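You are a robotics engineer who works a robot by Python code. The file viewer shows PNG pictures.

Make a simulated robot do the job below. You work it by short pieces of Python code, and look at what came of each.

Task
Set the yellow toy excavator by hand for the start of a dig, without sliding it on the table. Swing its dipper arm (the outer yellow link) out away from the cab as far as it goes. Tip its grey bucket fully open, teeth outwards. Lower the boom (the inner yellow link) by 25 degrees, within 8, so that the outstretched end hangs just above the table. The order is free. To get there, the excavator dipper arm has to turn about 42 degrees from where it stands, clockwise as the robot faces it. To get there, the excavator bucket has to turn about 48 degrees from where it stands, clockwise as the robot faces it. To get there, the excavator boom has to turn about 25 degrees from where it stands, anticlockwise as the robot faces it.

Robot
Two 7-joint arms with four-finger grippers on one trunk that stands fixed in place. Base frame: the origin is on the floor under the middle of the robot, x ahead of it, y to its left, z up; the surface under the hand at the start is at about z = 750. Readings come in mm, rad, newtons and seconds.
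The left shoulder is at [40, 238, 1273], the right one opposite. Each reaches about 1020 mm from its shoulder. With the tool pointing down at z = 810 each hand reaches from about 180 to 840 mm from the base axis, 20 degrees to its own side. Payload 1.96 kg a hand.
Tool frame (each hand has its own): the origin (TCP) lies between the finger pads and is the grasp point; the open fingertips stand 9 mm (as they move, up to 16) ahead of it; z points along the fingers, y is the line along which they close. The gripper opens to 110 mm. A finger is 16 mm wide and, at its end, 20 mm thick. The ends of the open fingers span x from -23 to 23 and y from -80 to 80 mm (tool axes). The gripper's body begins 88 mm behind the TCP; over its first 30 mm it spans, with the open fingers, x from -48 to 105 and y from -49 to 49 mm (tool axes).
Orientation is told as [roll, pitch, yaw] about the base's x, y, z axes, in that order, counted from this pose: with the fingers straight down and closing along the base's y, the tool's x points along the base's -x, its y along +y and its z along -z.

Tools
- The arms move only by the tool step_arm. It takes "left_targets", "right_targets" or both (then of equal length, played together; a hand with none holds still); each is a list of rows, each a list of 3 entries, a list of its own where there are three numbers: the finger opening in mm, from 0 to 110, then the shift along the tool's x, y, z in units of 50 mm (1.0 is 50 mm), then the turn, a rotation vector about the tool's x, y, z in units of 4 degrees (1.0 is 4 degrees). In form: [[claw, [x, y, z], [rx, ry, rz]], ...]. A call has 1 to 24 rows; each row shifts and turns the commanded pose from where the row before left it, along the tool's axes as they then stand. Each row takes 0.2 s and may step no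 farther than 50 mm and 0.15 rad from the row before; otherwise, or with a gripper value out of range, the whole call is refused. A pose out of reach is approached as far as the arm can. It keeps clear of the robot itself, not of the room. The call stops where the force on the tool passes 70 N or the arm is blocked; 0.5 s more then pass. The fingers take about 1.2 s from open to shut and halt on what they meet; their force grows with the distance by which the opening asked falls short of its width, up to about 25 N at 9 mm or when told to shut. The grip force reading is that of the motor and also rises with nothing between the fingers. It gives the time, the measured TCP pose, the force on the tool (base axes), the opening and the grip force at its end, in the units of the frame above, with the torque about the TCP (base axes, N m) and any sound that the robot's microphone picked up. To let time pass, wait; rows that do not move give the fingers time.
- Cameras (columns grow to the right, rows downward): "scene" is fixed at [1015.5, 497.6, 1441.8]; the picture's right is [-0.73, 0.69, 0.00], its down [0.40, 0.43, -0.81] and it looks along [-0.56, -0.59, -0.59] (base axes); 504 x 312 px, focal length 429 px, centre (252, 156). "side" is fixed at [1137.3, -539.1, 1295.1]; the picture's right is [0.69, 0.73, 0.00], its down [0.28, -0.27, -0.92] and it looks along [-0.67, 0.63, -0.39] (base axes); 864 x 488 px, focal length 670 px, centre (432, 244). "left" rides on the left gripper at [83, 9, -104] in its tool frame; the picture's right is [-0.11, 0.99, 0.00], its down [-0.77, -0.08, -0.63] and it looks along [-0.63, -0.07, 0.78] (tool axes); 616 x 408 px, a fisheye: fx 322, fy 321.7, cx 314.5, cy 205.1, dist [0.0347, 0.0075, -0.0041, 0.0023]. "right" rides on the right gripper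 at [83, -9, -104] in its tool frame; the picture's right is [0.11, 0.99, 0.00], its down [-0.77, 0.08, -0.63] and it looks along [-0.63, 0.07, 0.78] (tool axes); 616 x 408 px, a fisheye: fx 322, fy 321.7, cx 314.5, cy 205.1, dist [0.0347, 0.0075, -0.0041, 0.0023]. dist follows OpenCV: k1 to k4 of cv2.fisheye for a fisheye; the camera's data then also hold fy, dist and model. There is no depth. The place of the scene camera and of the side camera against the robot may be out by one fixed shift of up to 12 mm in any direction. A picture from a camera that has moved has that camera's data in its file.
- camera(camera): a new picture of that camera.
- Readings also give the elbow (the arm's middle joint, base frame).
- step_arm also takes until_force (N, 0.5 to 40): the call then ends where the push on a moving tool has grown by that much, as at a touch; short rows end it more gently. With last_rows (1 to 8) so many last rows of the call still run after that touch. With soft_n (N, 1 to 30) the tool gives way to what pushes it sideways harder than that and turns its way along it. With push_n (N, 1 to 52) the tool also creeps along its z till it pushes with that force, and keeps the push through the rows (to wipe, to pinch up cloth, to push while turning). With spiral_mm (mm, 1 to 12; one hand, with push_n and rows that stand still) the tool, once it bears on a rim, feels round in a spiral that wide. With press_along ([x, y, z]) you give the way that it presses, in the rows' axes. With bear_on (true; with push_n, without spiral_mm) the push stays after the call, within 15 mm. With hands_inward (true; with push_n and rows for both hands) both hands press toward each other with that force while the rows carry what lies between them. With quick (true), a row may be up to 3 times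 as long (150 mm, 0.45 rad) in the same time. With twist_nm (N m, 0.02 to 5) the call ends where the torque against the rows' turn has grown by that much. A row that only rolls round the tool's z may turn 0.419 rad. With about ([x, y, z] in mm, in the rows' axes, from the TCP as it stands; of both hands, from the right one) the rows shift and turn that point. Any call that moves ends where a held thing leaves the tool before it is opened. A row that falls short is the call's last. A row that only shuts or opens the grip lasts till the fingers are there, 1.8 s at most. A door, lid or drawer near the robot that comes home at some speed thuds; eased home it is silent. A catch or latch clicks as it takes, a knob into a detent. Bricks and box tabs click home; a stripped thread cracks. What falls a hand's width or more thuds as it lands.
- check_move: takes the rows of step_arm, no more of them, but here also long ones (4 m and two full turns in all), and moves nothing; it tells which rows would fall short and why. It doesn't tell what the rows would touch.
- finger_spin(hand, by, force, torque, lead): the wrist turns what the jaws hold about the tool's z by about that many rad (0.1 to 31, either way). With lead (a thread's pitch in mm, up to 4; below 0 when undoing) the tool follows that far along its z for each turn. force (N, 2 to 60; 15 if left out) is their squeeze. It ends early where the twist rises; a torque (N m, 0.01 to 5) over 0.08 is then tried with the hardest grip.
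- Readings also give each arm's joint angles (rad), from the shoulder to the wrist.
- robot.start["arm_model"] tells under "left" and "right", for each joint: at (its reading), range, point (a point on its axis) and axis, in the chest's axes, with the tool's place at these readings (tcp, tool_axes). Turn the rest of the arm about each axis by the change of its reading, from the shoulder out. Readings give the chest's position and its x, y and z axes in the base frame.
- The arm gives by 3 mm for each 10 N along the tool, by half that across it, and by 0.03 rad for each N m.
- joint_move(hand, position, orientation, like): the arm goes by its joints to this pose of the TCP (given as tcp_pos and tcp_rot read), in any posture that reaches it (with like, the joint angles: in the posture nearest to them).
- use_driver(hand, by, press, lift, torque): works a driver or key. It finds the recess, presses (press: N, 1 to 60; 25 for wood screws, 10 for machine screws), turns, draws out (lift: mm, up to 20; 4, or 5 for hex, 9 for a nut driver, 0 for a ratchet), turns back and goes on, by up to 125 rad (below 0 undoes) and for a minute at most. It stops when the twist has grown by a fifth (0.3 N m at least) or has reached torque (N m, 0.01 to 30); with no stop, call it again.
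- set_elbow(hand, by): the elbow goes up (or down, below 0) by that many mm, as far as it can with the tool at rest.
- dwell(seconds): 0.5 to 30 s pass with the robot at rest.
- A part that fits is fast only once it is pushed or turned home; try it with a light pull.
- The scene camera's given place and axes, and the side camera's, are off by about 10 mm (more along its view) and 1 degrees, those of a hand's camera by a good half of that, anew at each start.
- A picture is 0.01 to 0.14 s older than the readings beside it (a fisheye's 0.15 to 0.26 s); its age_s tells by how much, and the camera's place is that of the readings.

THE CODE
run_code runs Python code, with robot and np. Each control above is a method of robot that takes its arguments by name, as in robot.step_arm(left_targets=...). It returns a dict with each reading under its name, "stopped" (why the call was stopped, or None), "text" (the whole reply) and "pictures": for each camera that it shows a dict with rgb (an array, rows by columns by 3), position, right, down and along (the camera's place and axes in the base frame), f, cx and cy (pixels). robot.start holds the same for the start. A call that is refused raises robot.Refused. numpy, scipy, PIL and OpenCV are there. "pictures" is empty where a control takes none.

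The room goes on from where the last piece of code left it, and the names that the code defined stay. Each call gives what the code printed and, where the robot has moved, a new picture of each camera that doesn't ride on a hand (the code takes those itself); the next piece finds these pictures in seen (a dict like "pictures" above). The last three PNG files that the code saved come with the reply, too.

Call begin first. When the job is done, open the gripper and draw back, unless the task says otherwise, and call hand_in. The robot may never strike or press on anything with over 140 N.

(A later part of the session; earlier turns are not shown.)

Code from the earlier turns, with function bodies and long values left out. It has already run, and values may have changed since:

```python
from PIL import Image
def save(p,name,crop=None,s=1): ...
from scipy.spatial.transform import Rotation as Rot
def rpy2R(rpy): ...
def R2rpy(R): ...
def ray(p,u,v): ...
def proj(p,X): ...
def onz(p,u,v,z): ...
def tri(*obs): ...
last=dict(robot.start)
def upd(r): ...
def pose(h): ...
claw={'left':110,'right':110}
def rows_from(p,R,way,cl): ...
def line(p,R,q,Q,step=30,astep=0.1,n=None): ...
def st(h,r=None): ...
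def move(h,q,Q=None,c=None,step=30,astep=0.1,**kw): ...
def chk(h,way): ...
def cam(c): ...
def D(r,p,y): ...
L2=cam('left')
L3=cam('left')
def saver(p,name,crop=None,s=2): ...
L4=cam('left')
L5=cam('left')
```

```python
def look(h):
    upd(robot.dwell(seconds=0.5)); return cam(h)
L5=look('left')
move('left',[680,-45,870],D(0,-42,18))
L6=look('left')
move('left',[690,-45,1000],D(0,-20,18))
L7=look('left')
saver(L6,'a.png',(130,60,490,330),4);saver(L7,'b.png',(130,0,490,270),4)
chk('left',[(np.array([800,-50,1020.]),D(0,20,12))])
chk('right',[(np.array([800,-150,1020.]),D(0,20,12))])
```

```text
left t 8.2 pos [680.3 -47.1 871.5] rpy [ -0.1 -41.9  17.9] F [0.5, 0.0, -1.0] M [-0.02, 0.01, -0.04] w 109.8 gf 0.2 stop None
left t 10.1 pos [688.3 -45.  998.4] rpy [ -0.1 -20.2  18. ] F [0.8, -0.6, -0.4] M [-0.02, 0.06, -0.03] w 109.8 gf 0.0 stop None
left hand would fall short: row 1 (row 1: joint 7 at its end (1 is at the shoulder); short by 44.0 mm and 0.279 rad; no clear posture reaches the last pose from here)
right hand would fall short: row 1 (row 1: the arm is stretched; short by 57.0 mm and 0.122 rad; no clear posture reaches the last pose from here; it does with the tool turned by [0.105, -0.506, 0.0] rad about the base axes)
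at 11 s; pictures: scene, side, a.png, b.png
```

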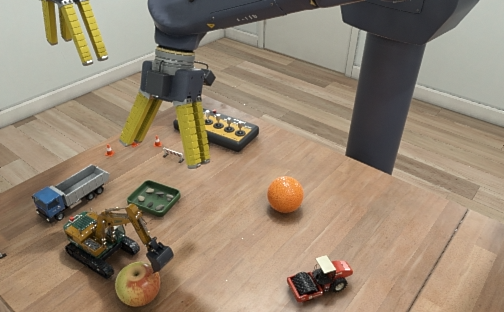

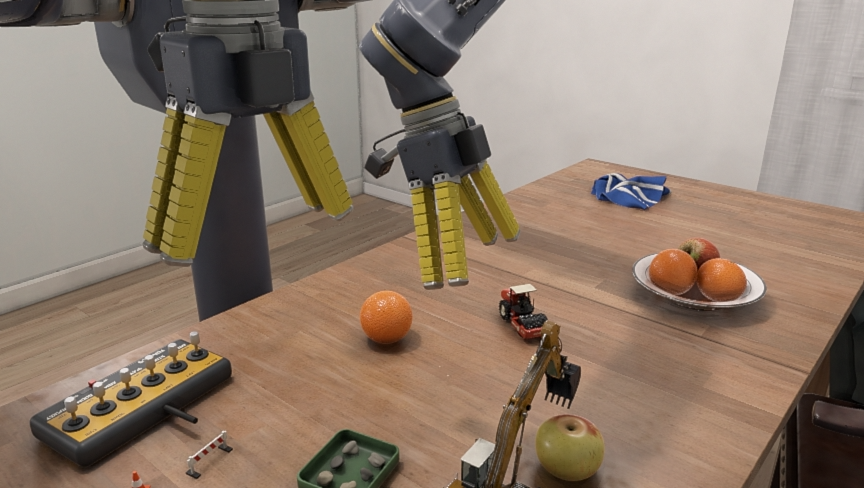

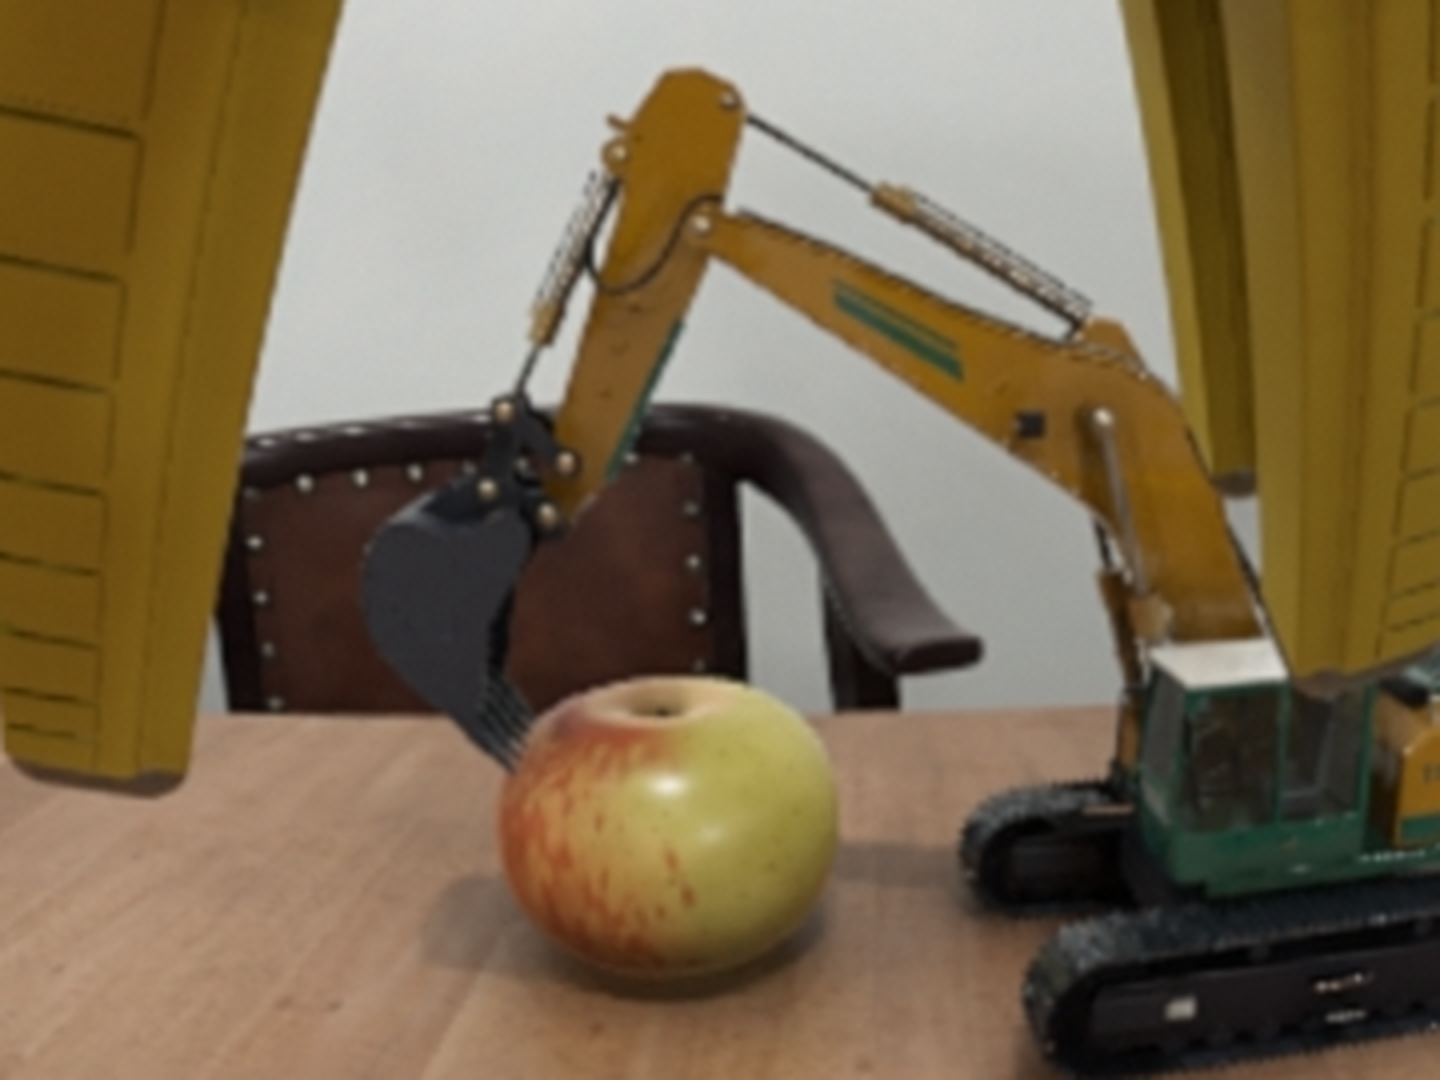

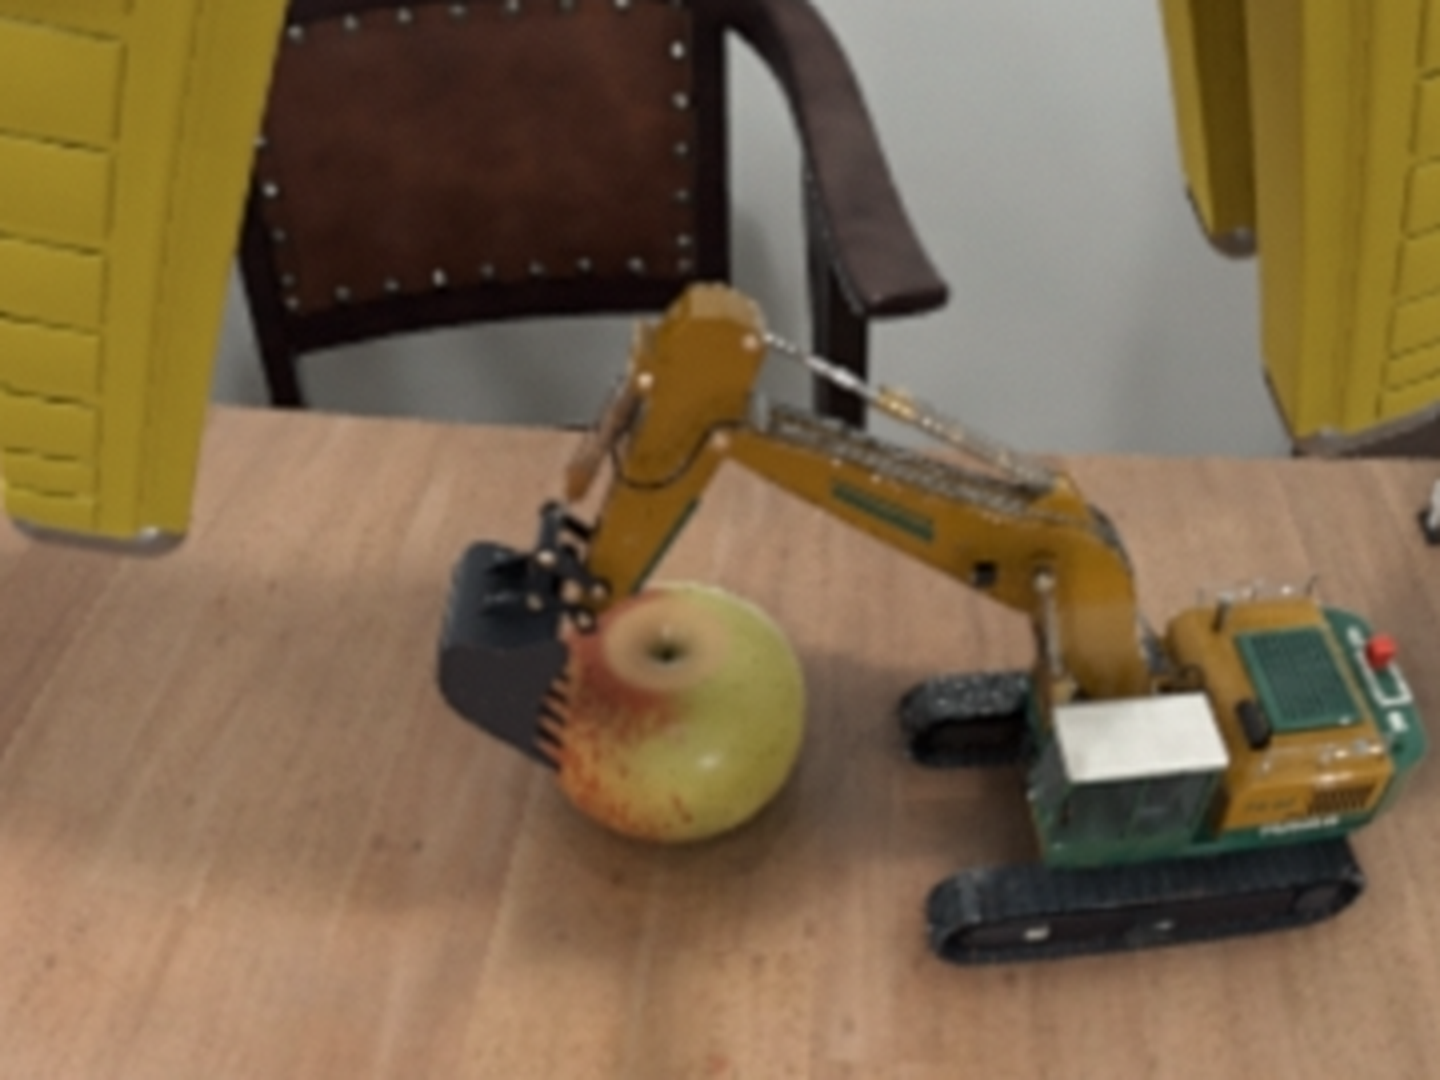

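```python
def uv(X,Y,crop,s=4): return (crop[2]-X/s-0.5,crop[3]-Y/s-0.5)
c1=(130,60,490,330);c2=(130,0,490,270)
obs={
'L4':(L4,c1,dict(A=(350,62),B=(322,197),C=(740,393),blk=(667,400),lab=(885,967),bea=(1122,582),cab=(855,645),app=(275,745))),
'L5':(L5,c1,dict(A=(800,97),B=(782,217),Cb=(697,137),E=(590,410),F=(652,468),G=(570,502),H=(634,526),C=(1111,407),blk=(1052,413),lab=(1225,922),T=(613,815),cab=(1222,638),app=(655,740))),
'L6':(L6,c1,dict(A=(730,99),B=(702,224),Cb=(617,153),E=(504,410),F=(566,463),G=(487,489),H=(547,515),C=(1101,418),blk=(1030,425),lab=(1181,1007),cab=(1186,688),app=(662,712))),
'L7':(L7,c2,dict(A=(751,342),B=(721,439),Cb=(645,380),E=(546,558),F=(598,590),G=(535,601),H=(584,621),C=(1044,579),blk=(985,574),lab=(1036,933),T=(557,768),cab=(1070,781),bea=(1382,652)))}
pts={}
for k in ['A','B','Cb','E','F','G','H','T','C','blk','lab','cab','bea','app']:
    o=[(p,*uv(*d[k],c)) for n,(p,c,d) in obs.items() if k in d]
    X,res=tri(*o);pts[k]=X;print(k,X,res)
print('apple',tri((L4,*uv(293,872,c1)),(L5,*uv(660,862,c1)),(L6,*uv(668,827,c1)),(L7,*uv(676,712,c2))))
```

```text
A [780.  -33.  927.2] [1.6, 2.3, 0.3, 2.5]
B [776.9 -27.1 905. ] [1.3, 1.9, 0.3, 2.5]
Cb [775.4 -12.3 919. ] [2.0, 0.2, 2.1]
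E [767.3  10.3 874.5] [1.8, 0.4, 2.2]
F [770.    0.4 863.9] [1.9, 0.5, 2.2]
G [767.4  14.8 860. ] [2.0, 0.2, 2.0]
H [768.6   4.3 854.7] [1.8, 0.4, 2.0]
T [759.7  13.4 808. ] [2.1, 2.1]
C [786.3 -96.3 865.7] [2.2, 1.8, 1.0, 2.7]
blk [786.9 -83.2 865.3] [2.0, 1.6, 0.6, 2.6]
lab [ 759.8 -109.9  761.4] [1.9, 1.5, 0.8, 2.2]
cab [ 765.2 -108.7  821.7] [1.8, 2.1, 0.7, 2.5]
bea [ 825.3 -197.9  810. ] [1.6, 1.6]
app [806.8  -4.2 803.5] [1.2, 1.4, 0.8]
apple (array([809.6,  -2.7, 775.1]), [1.3, 1.6, 0.8, 1.2])
at 11 s; pictures: none, as the robot has not moved
```

```python
from scipy.optimize import least_squares
def corr(p,x):
    C=np.array([p['right'],p['down'],p['along']]).T
    U,_,Vt=np.linalg.svd(C);C=U@Vt
    C2=C@Rot.from_rotvec(x[3:6]).as_matrix()
    q=dict(p);q['position']=p['position']+C@x[:3];q['right'],q['down'],q['along']=C2.T
    return q
obs['L2']=(L2,None,dict(A=(541,363),B=(549,327),C=(451,320),blk=(463,313),lab=(441,152),bea=(346,282),T=(613,177),H=(599,239)))
obs['L3']=(L3,None,dict(A=(623,504),B=(634,450),Cb=(672,479),C=(477,381),blk=(506,377),lab=(442,163),T=(709,215),H=(699,319),F=(692,342),E=(720,362),G=(724,329),app=(675,260)))
del obs['L2']
def pix(c,xy): return np.array(uv(*xy,c)) if c else np.array(xy)/2-0.5
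names=list(pts)
def fun(x):
    res=[]
    X=dict(zip(names,x[6:].reshape(-1,3)))
    for n,(p,c,d) in obs.items():
        q=corr(p,x[:6])
        for k,xy in d.items(): res+=list((proj(q,X[k])-pix(c,xy))/0.6)
    return np.r_[res,x[:3]/4,x[3:6]/0.008]
s=least_squares(fun,np.r_[np.zeros(6),np.concatenate([pts[k] for k in names])],x_scale='jac')
print(s.x[:3],np.degrees(s.x[3:6]),np.std(s.fun[:-6])*0.6)
for k,X in zip(names,s.x[6:].reshape(-1,3)): print(k,X.round(1))
cov=np.linalg.inv(s.jac.T@s.jac);print(np.sqrt(np.diag(cov))[:12])
i=0
for n,(p,c,d) in obs.items():
    e=s.fun[i:i+2*len(d)].reshape(-1,2)*0.6;i+=2*len(d);print(n,e.mean(0),e.std(0))
```

```text
[ 9.371 -4.516 -4.876] [-0.228 -0.096 -1.168] 0.4578287909927779
A [777.  -22.7 924.7]
B [773.9 -17.2 902.3]
Cb [771.7  -2.4 916.4]
E [763.   19.5 871.2]
F [766.    9.2 860.6]
G [762.9  23.4 856.6]
H [764.4  12.9 851.3]
T [755.8  20.9 804.7]
C [784.7 -88.2 864.1]
blk [785.1 -74.8 863.4]
lab [ 758.6 -104.4  758.3]
cab [ 763.6 -101.8  819.6]
bea [ 825.7 -192.9  808.7]
app [805.5   4.8 799.4]
[1.337 2.115 0.821 0.003 0.003 0.002 0.659 1.216 1.792 0.672 1.199 1.784]
L4 [-0.023  0.161] [0.332 0.453]
L5 [0.071 0.454] [0.153 0.409]
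L6 [ 0.022 -0.732] [0.241 0.509]
L7 [-0.104 -0.08 ] [0.224 0.237]
L3 [0.017 0.224] [0.403 0.404]
at 11 s; pictures: none, as the robot has not moved
```

```python
xL=s.x[:6].copy()
move('left',[680,120,1000],D(0,-20,0))
Lo=look('left')
upd(robot.step_arm(left_targets=[[0,[0,0,0],[0,0,0]]]));claw['left']=0
Lc=look('left');st('left')
from PIL import ImageDraw
def overlay(p,pts3,name,crop=None,s=3,rot=False,cols=None):
    crop=crop or (0,0,p['rgb'].shape[1],p['rgb'].shape[0])
    im=Image.fromarray(p['rgb']).crop(crop);im=im.resize((int(im.width*s),int(im.height*s)),Image.LANCZOS)
    d=ImageDraw.Draw(im)
    for i,e in enumerate(pts3):
        q,X,col=e
        u,v=(proj(q,X)+0.5-np.array(crop[:2]))*s
        d.ellipse([u-3,v-3,u+3,v+3],outline=col,fill=col)
    if rot: im=im.rotate(180)
    im.save(name)
p,R=pose('left')
tp=[(23,55,9),(23,-55,9),(23,80,9),(23,-80,9),(-23,55,9),(-23,-55,9)]
overlay(Lo,[(Lo,p+R@t,'red') for t in tp]+[(corr(Lo,xL),p+R@t,'blue') for t in tp],'a.png',(100,80,520,300),3)
tp=[(23,0,12),(23,20,12),(23,-20,12),(23,0,-20),(23,0,-50),(0,0,0)]
overlay(Lc,[(Lc,p+R@t,'red') for t in tp]+[(corr(Lc,xL),p+R@t,'blue') for t in tp],'b.png',(100,80,520,408),3)
```

```text
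left t 12.2 pos [ 679.7  122.  1001.9] rpy [  0.1 -20.    0.5] F [0.4, -0.2, -0.1] M [0.06, 0.01, 0.05] w 109.8 gf 0.0 stop None
left t 14.6 pos [ 679.7  122.2 1001.9] rpy [  0.2 -19.9   0.1] F [-0.5, -0.2, 0.5] M [0.02, -0.04, -0.02] w 0.3 gf 19.4 stop None
at 15 s; pictures: scene, side, a.png, b.png
```

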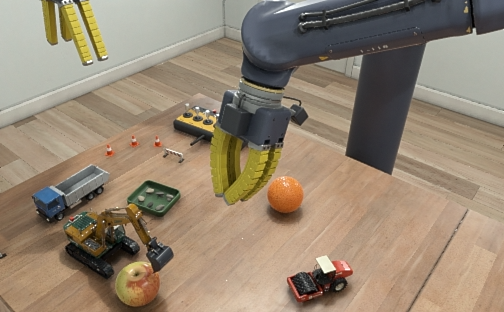

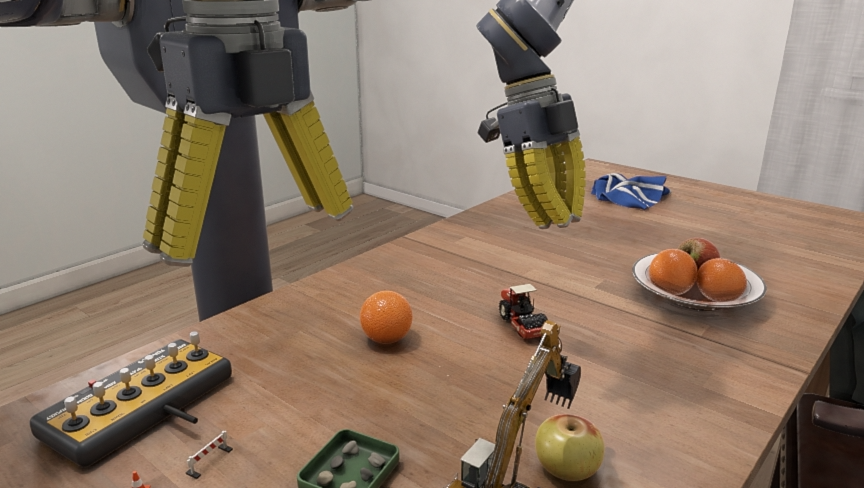

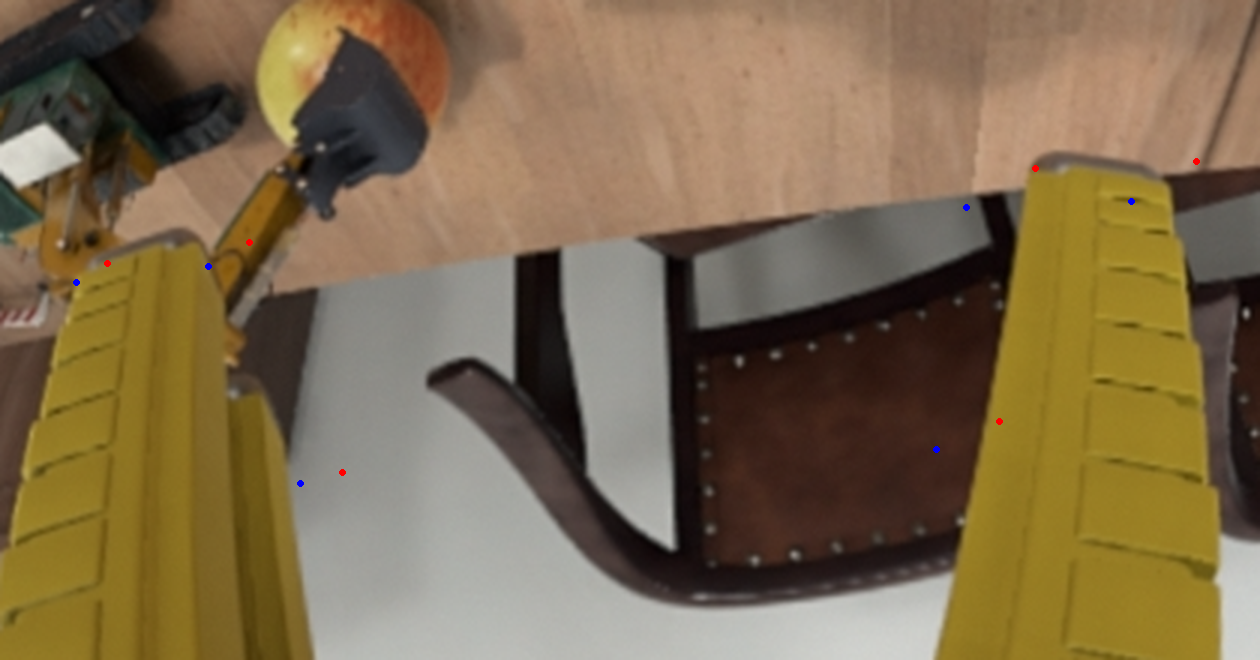

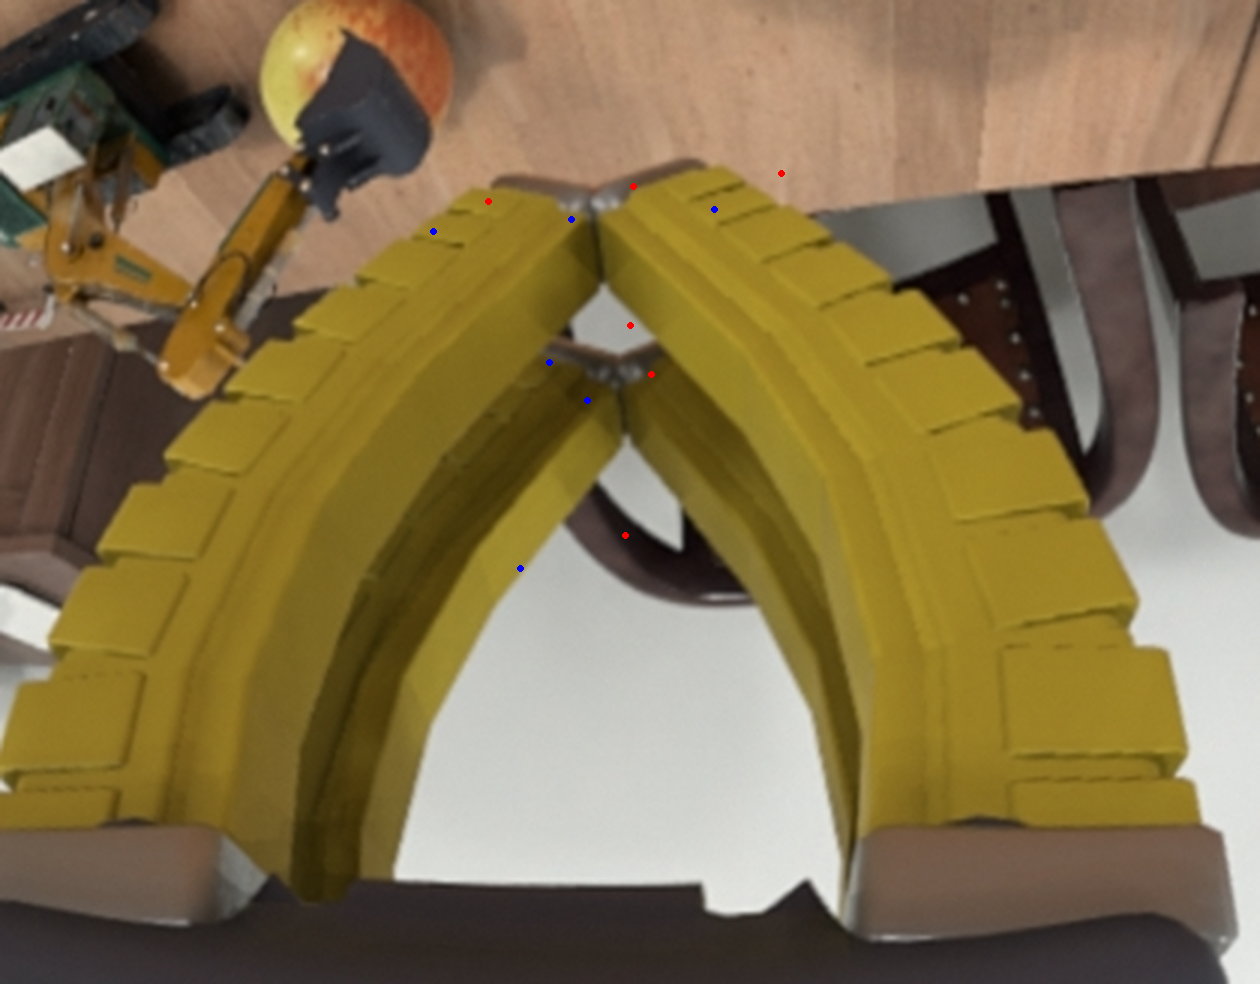

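```python
def fpix(X,Y): return np.array([X/3+100-0.5,Y/3+80-0.5])
def toolcam(pic,p,R):
    q=dict(pic);q['position']=R.T@(pic['position']-p)
    for k in('right','down','along'): q[k]=R.T@pic[k]
    return q
TC=toolcam(Lc,*pose('left'));print(TC['position'],TC['right'],TC['down'],TC['along'])
pairs=[((218,832),(876,830),(23,25,-80)),((143,673),(1003,648),(23,35,-60)),((137,768),(1008,752),(23,35,-65)),((497,180),(697,160),(23,15,16)),((180,238),(1060,168),(23,60,10)),((573,205),(605,202),(22,2,10))]
seam=[((595,205),(23,0,10)),((620,372),(-7,0,10)),((603,282),(7,0,5)),((626,435),(-23,0,5))]
obs['Lo']=(Lo,'f',dict(H=(297,160),F=(282,172),G=(321,148),T=(343,29)))
obs['Lc']=(Lc,'f',dict(H=(299,162),F=(286,174),G=(324,149),T=(345,30),B=(194,303),A=(164,365),C=(62,244)))
def pix(c,xy): return fpix(*xy) if c=='f' else (np.array(uv(*xy,c)) if c else np.array(xy)/2-0.5)
nv=len(obs);npnt=len(names)
def fun(x):
    res=[];X=dict(zip(names,x[6:6+3*npnt].reshape(-1,3)));j=6+3*npnt
    V=x[j:j+6*nv].reshape(-1,6);j+=6*nv
    for (n,(p,c,d)),v in zip(obs.items(),V):
        q=corr(p,x[:6]+v)
        for k,xy in d.items(): res+=list((proj(q,X[k])-pix(c,xy))/0.5)
        res+=list(v[:3]/0.5)+list(v[3:]/0.002)
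    q=corr(TC,x[:6])
    for a,b,g in pairs:
        Y=x[j:j+3];j+=3
        res+=list((proj(q,Y*[1,-1,1])-fpix(*a))/1.0)+list((proj(q,Y)-fpix(*b))/1.0)+[(Y[0]-g[0])/1.5]
    for a,g in seam:
        z=x[j];j+=1
        res+=list((proj(q,[g[0],0,z])-fpix(*a))/[1.0,2.0])+[(z-g[2])/3]
    return np.r_[res,x[:3]/4,x[3:6]/0.008]
x0=np.r_[np.zeros(6),np.concatenate([pts[k] for k in names]),np.zeros(6*nv),np.concatenate([g for a,b,g in pairs]),[g[2] for a,g in seam]]
s=least_squares(fun,x0,x_scale='jac')
xL=s.x[:6].copy();print(xL[:3],np.degrees(xL[3:6]),np.std(s.fun),np.abs(s.fun).max())
cov=np.linalg.inv(s.jac.T@s.jac);print(np.sqrt(np.diag(cov))[:12])
PT=dict(zip(names,s.x[6:6+3*npnt].reshape(-1,3)))
for k in names: print(k,PT[k].round(1))
j=6+3*npnt;print(s.x[j:j+6*nv].reshape(-1,6)*[1,1,1,57,57,57]);print(s.x[j+6*nv:])
```

```text
[  83.586    8.327 -104.123] [-0.108  0.994  0.002] [-0.772 -0.083 -0.63 ] [-0.626 -0.069  0.777]
[ 6.138  0.706 -6.309] [-0.243 -0.091 -0.716] 0.9895830918227826 5.8530328315905535
[0.403 1.173 1.652 0.004 0.003 0.002 1.166 0.539 1.065 1.182 0.531 1.041]
A [777.5 -26.8 930.2]
B [775.6 -21.  907.8]
Cb [773.1  -6.3 922. ]
E [765.   16.1 876.5]
F [767.9   5.9 865.7]
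G [764.1  20.2 861.9]
H [768.7   9.5 856.4]
T [758.4  18.6 808.5]
C [784.3 -91.9 869. ]
blk [786.  -78.7 868.1]
lab [ 759.5 -107.6  762. ]
cab [ 764.4 -105.4  823.8]
bea [ 825.8 -196.6  812.6]
app [807.8   2.1 804. ]
[[ 0.002  0.014  0.18   0.026  0.013  0.009]
 [ 0.411  0.172 -0.231 -0.096  0.088 -0.02 ]
 [-0.09  -0.202  0.391  0.054 -0.021  0.059]
 [-0.413 -0.289 -0.07   0.056 -0.144  0.024]
 [ 0.107  0.37  -0.517 -0.056 -0.033  0.047]
 [ 0.103 -0.019  0.192 -0.012  0.032 -0.018]
 [-0.177 -0.136 -0.003  0.037  0.016 -0.108]]
[ 23.262  23.981 -82.351  23.361  35.972 -68.256  21.356  34.815 -76.431  23.232  14.728  16.596  21.06   67.914  13.386  23.836   2.184   5.188   7.446
   7.635   9.536   8.763]
at 15 s; pictures: none, as the robot has not moved
```

```python
def Rz(a): return Rot.from_euler('z',a,degrees=True).as_matrix()
def Ry(a): return Rot.from_euler('y',a,degrees=True).as_matrix()
def Rx(a): return Rot.from_euler('x',a,degrees=True).as_matrix()
def chk2(h,q,Q,n=8):
    p,R=pose(h);print(h,q,np.degrees(R2rpy(Q)).round(0),end=' ');chk(h,line(p,R,np.array(q,float),Q,n=n))
for tilt in (0,-10,-20):
  for yaw in (12,60,102):
    chk2('right',[805,-175,950],Ry(tilt)@D(0,0,yaw))
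    chk2('right',[805,-175,810],Ry(tilt)@D(0,0,yaw))
for yaw in (102,-78):
  for t in (0,-30,-60):
    chk2('left',[775,30,850],Rz(12)@Rx(t)@D(0,0,yaw-12))
print(last['left_joint angles'],last['right_joint angles'])
```

```text
right [805, -175, 950] [ 0.  0. 12.] every row is in reach
right [805, -175, 810] [ 0.  0. 12.] right hand would fall short: row 8 (row 8: the arm is stretched; short by 22.0 mm and 0.017 rad; no clear posture reaches the last pose from here; it does with the tool turned by [0.105, -0.506, 0.0] rad about the base axes)
right [805, -175, 950] [ 0.  0. 60.] every row is in reach
right [805, -175, 810] [ 0.  0. 60.] right hand would fall short: row 8 (row 8: the arm is stretched; short by 22.0 mm and 0.07 rad; no clear posture reaches the last pose from here; it does with the tool turned by [-0.262, -0.454, 0.0] rad about the base axes)
right [805, -175, 950] [  0.   0. 102.] every row is in reach
right [805, -175, 810] [  0.   0. 102.] right hand would fall short: row 8 (row 8: the arm is stretched; short by 22.0 mm and 0.105 rad; no clear posture reaches the last pose from here; it does with the tool turned by [0.105, -0.506, 0.0] rad about the base axes)
right [805, -175, 950] [ -2. -10.  12.] every row is in reach
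right [805, -175, 810] [ -2. -10.  12.] every row is in reach
right [805, -175, 950] [-9. -5. 60.] every row is in reach
right [805, -175, 810] [-9. -5. 60.] every row is in reach
right [805, -175, 950] [-10.   2. 102.] every row is in reach
right [805, -175, 810] [-10.   2. 102.] every row is in reach
right [805, -175, 950] [ -4. -20.  13.] every row is in reach
right [805, -175, 810] [ -4. -20.  13.] every row is in reach
right [805, -175, 950] [-17. -10.  62.] every row is in reach
right [805, -175, 810] [-17. -10.  62.] every row is in reach
right [805, -175, 950] [-20.   4. 101.] every row is in reach
right [805, -175, 810] [-20.   4. 101.] every row is in reach
left [775, 30, 850] [  0.   0. 102.] every row is in reach
left [775, 30, 850] [ -0.  30. 102.] every row is in reach
left [775, 30, 850] [ -0.  60. 102.] every row is in reach
left [775, 30, 850] [  0.   0. -78.] left hand would fall short: row 4, 5, 6, 7, 8 (row 4: joint 7 at its end (1 is at the shoulder); short by 10.0 mm and 0.07 rad; another posture of the arm reaches the last pose)
left [775, 30, 850] [ -0. -30. -78.] left hand would fall short: row 5, 6, 7, 8 (row 5: joint 7 at its end (1 is at the shoulder); short by 17.0 mm and 0.122 rad; another posture of the arm reaches the last pose)
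left [775, 30, 850] [ -0. -60. -78.] every row is in reach
[1.759, 0.452, -2.012, 1.688, -2.154, 1.283, -2.175] [1.583, 0.675, -1.422, 1.346, 2.285, -2.14, 1.41]
at 15 s; pictures: scene, side
```

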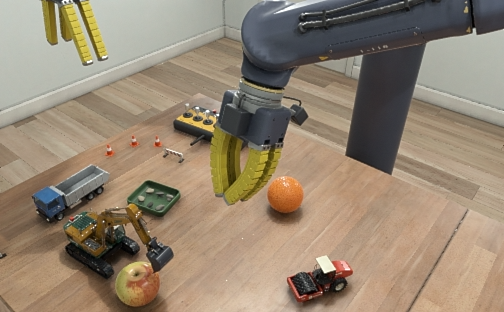

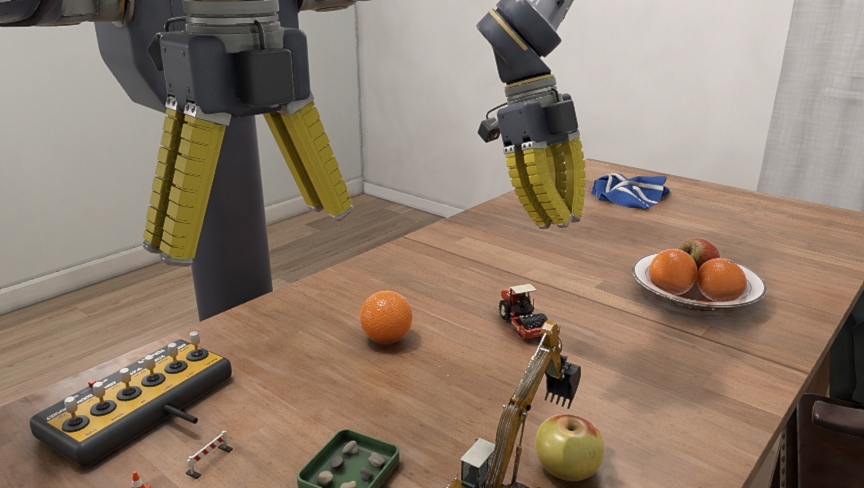

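```python
move('right',[790,-220,1050],Ry(-10)@D(0,0,102))
R2=look('right')
move('right',[815,-205,930],Ry(-10)@D(0,0,102))
R3=look('right')
saver(R2,'a.png',(160,0,460,300),4);saver(R3,'b.png',(130,30,490,408),3.5)
```

```text
right t 18.5 pos [ 789.1 -220.4 1049.3] rpy [ -9.9   2.1 101.9] F [0.5, 0.0, -0.1] M [0.03, 0.0, 0.03] w 110.0 gf 0.0 stop None
right t 20.3 pos [ 815.8 -203.5  929.6] rpy [ -9.9   2.1 101.8] F [-0.3, 0.0, -0.4] M [0.01, -0.01, -0.02] w 110.0 gf 0.2 stop None
at 21 s; pictures: scene, side, a.png, b.png
```

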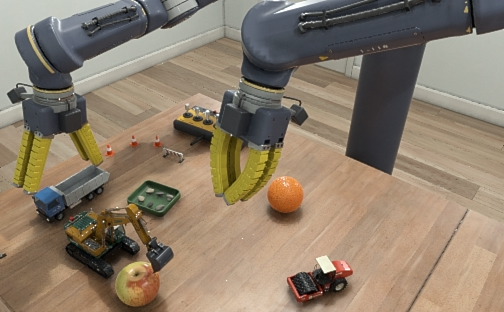

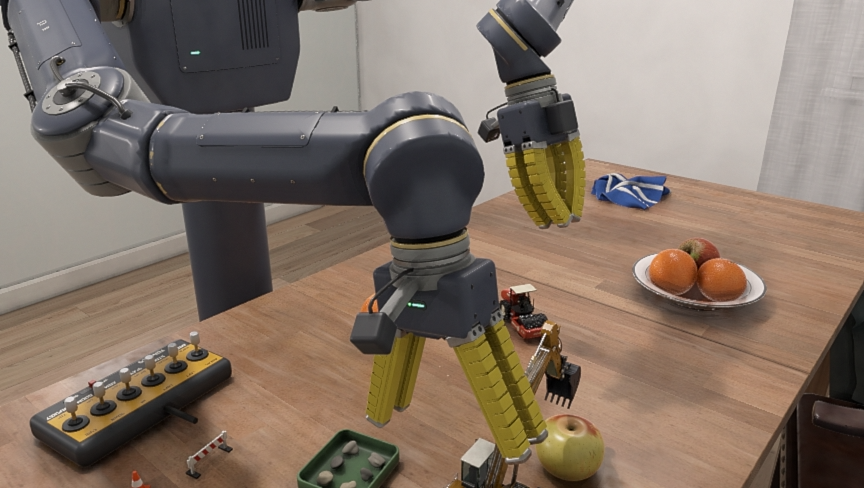

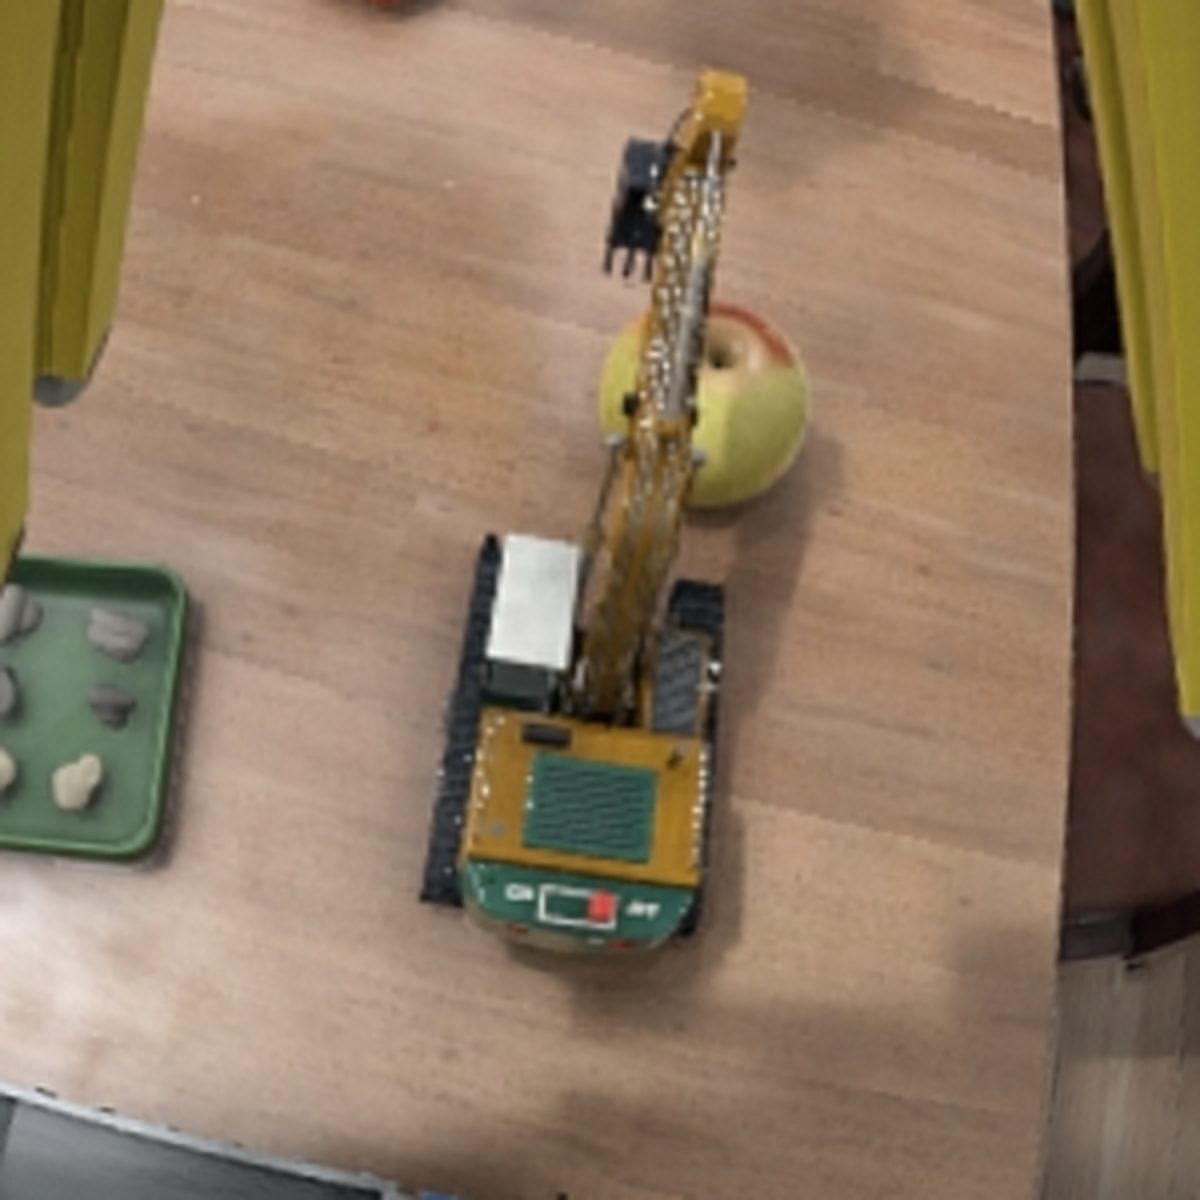

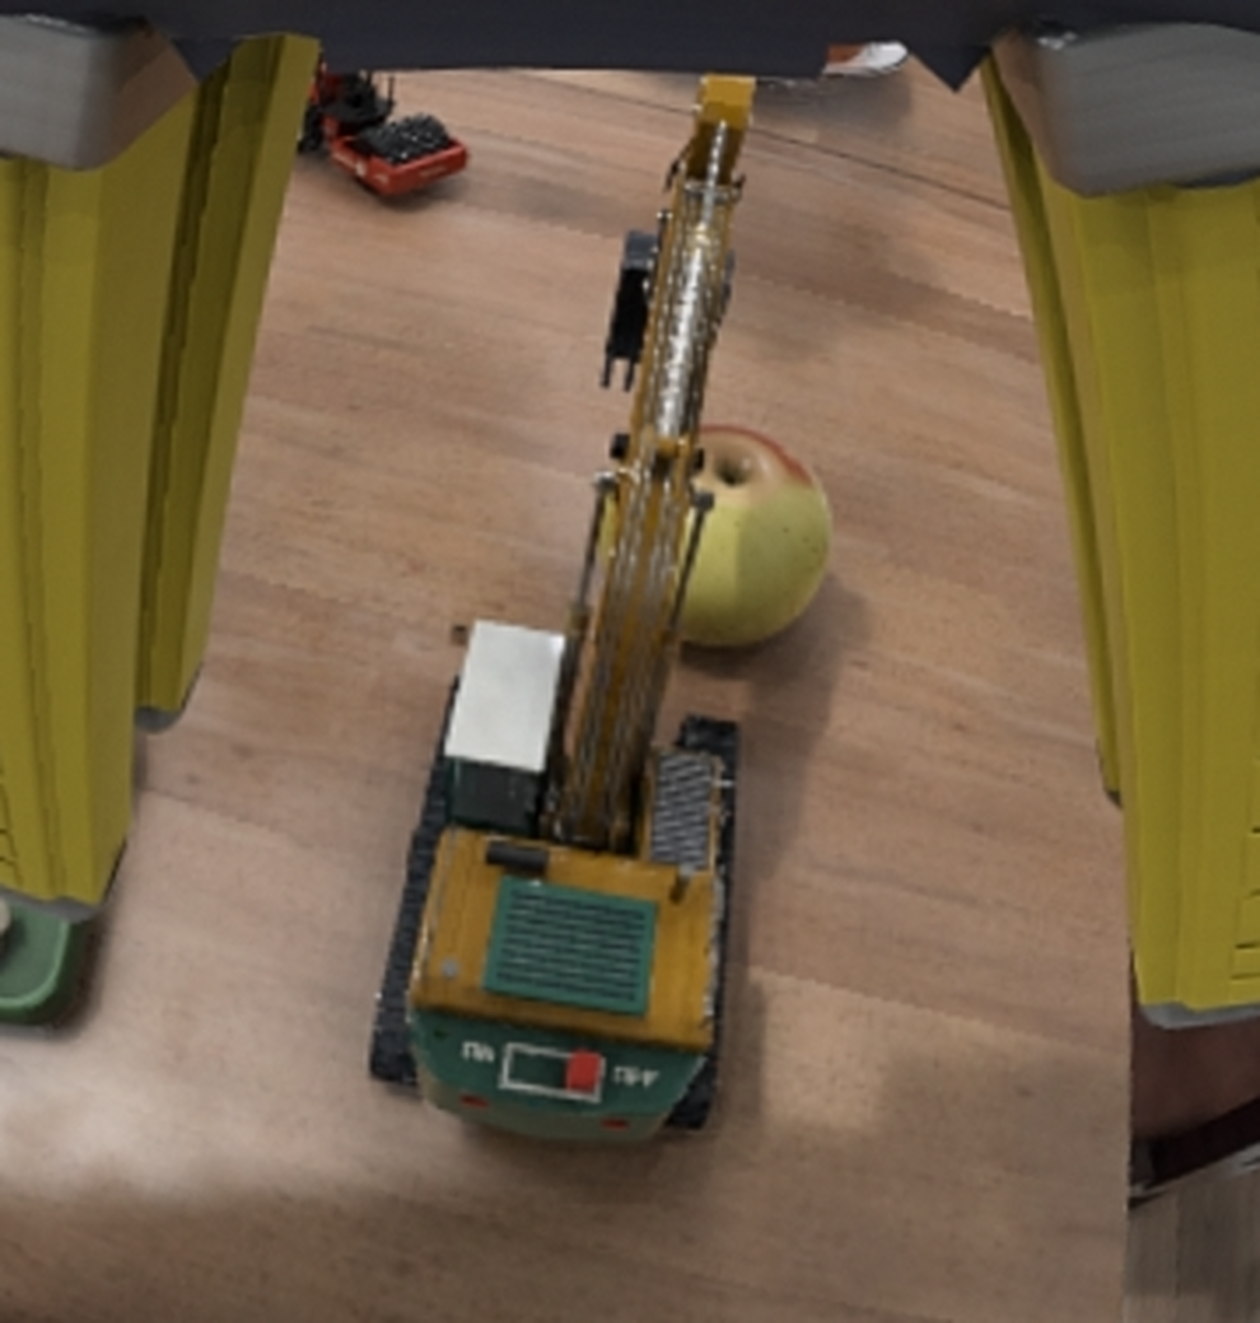

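```python
chk2('right',[820,-160,900],Ry(-8)@D(0,0,150))
chk2('right',[780,-170,890],Ry(-10)@D(0,0,30))
move('right',[820,-175,925],Ry(-8)@D(0,0,150))
R4=look('right')
saver(R4,'a.png',(130,0,490,330),4)
move('right',[780,-190,925],Ry(-10)@D(0,0,40))
R5=look('right')
saver(R5,'b.png',(130,0,490,330),4)
upd(robot.step_arm(right_targets=[[0,[0,0,0],[0,0,0]]]));claw['right']=0
Rc=look('right');st('right');TCR=toolcam(Rc,*pose('right'))
save(Rc,'c.png',(100,80,520,408),3)
```

```text
right [820, -160, 900] [ -4.   7. 150.] every row is in reach
right [780, -170, 890] [-5. -9. 30.] every row is in reach
right t 23.1 pos [ 819.5 -175.8  925. ] rpy [ -3.9   7.  150. ] F [0.7, 0.4, 0.1] M [-0.03, -0.03, 0.0] w 110.0 gf 0.0 stop None
right t 27.9 pos [ 781.4 -189.1  925.5] rpy [-6.3 -7.7 40.6] F [0.3, 0.8, -0.2] M [0.03, 0.02, 0.02] w 110.0 gf 0.1 stop None
right t 30.5 pos [ 780.4 -190.8  924.9] rpy [-6.2 -7.7 40.6] F [0.8, -0.3, 0.1] M [0.01, 0.0, -0.03] w 0.0 gf 20.3 stop None
at 31 s; pictures: scene, side, a.png, b.png, c.png
```

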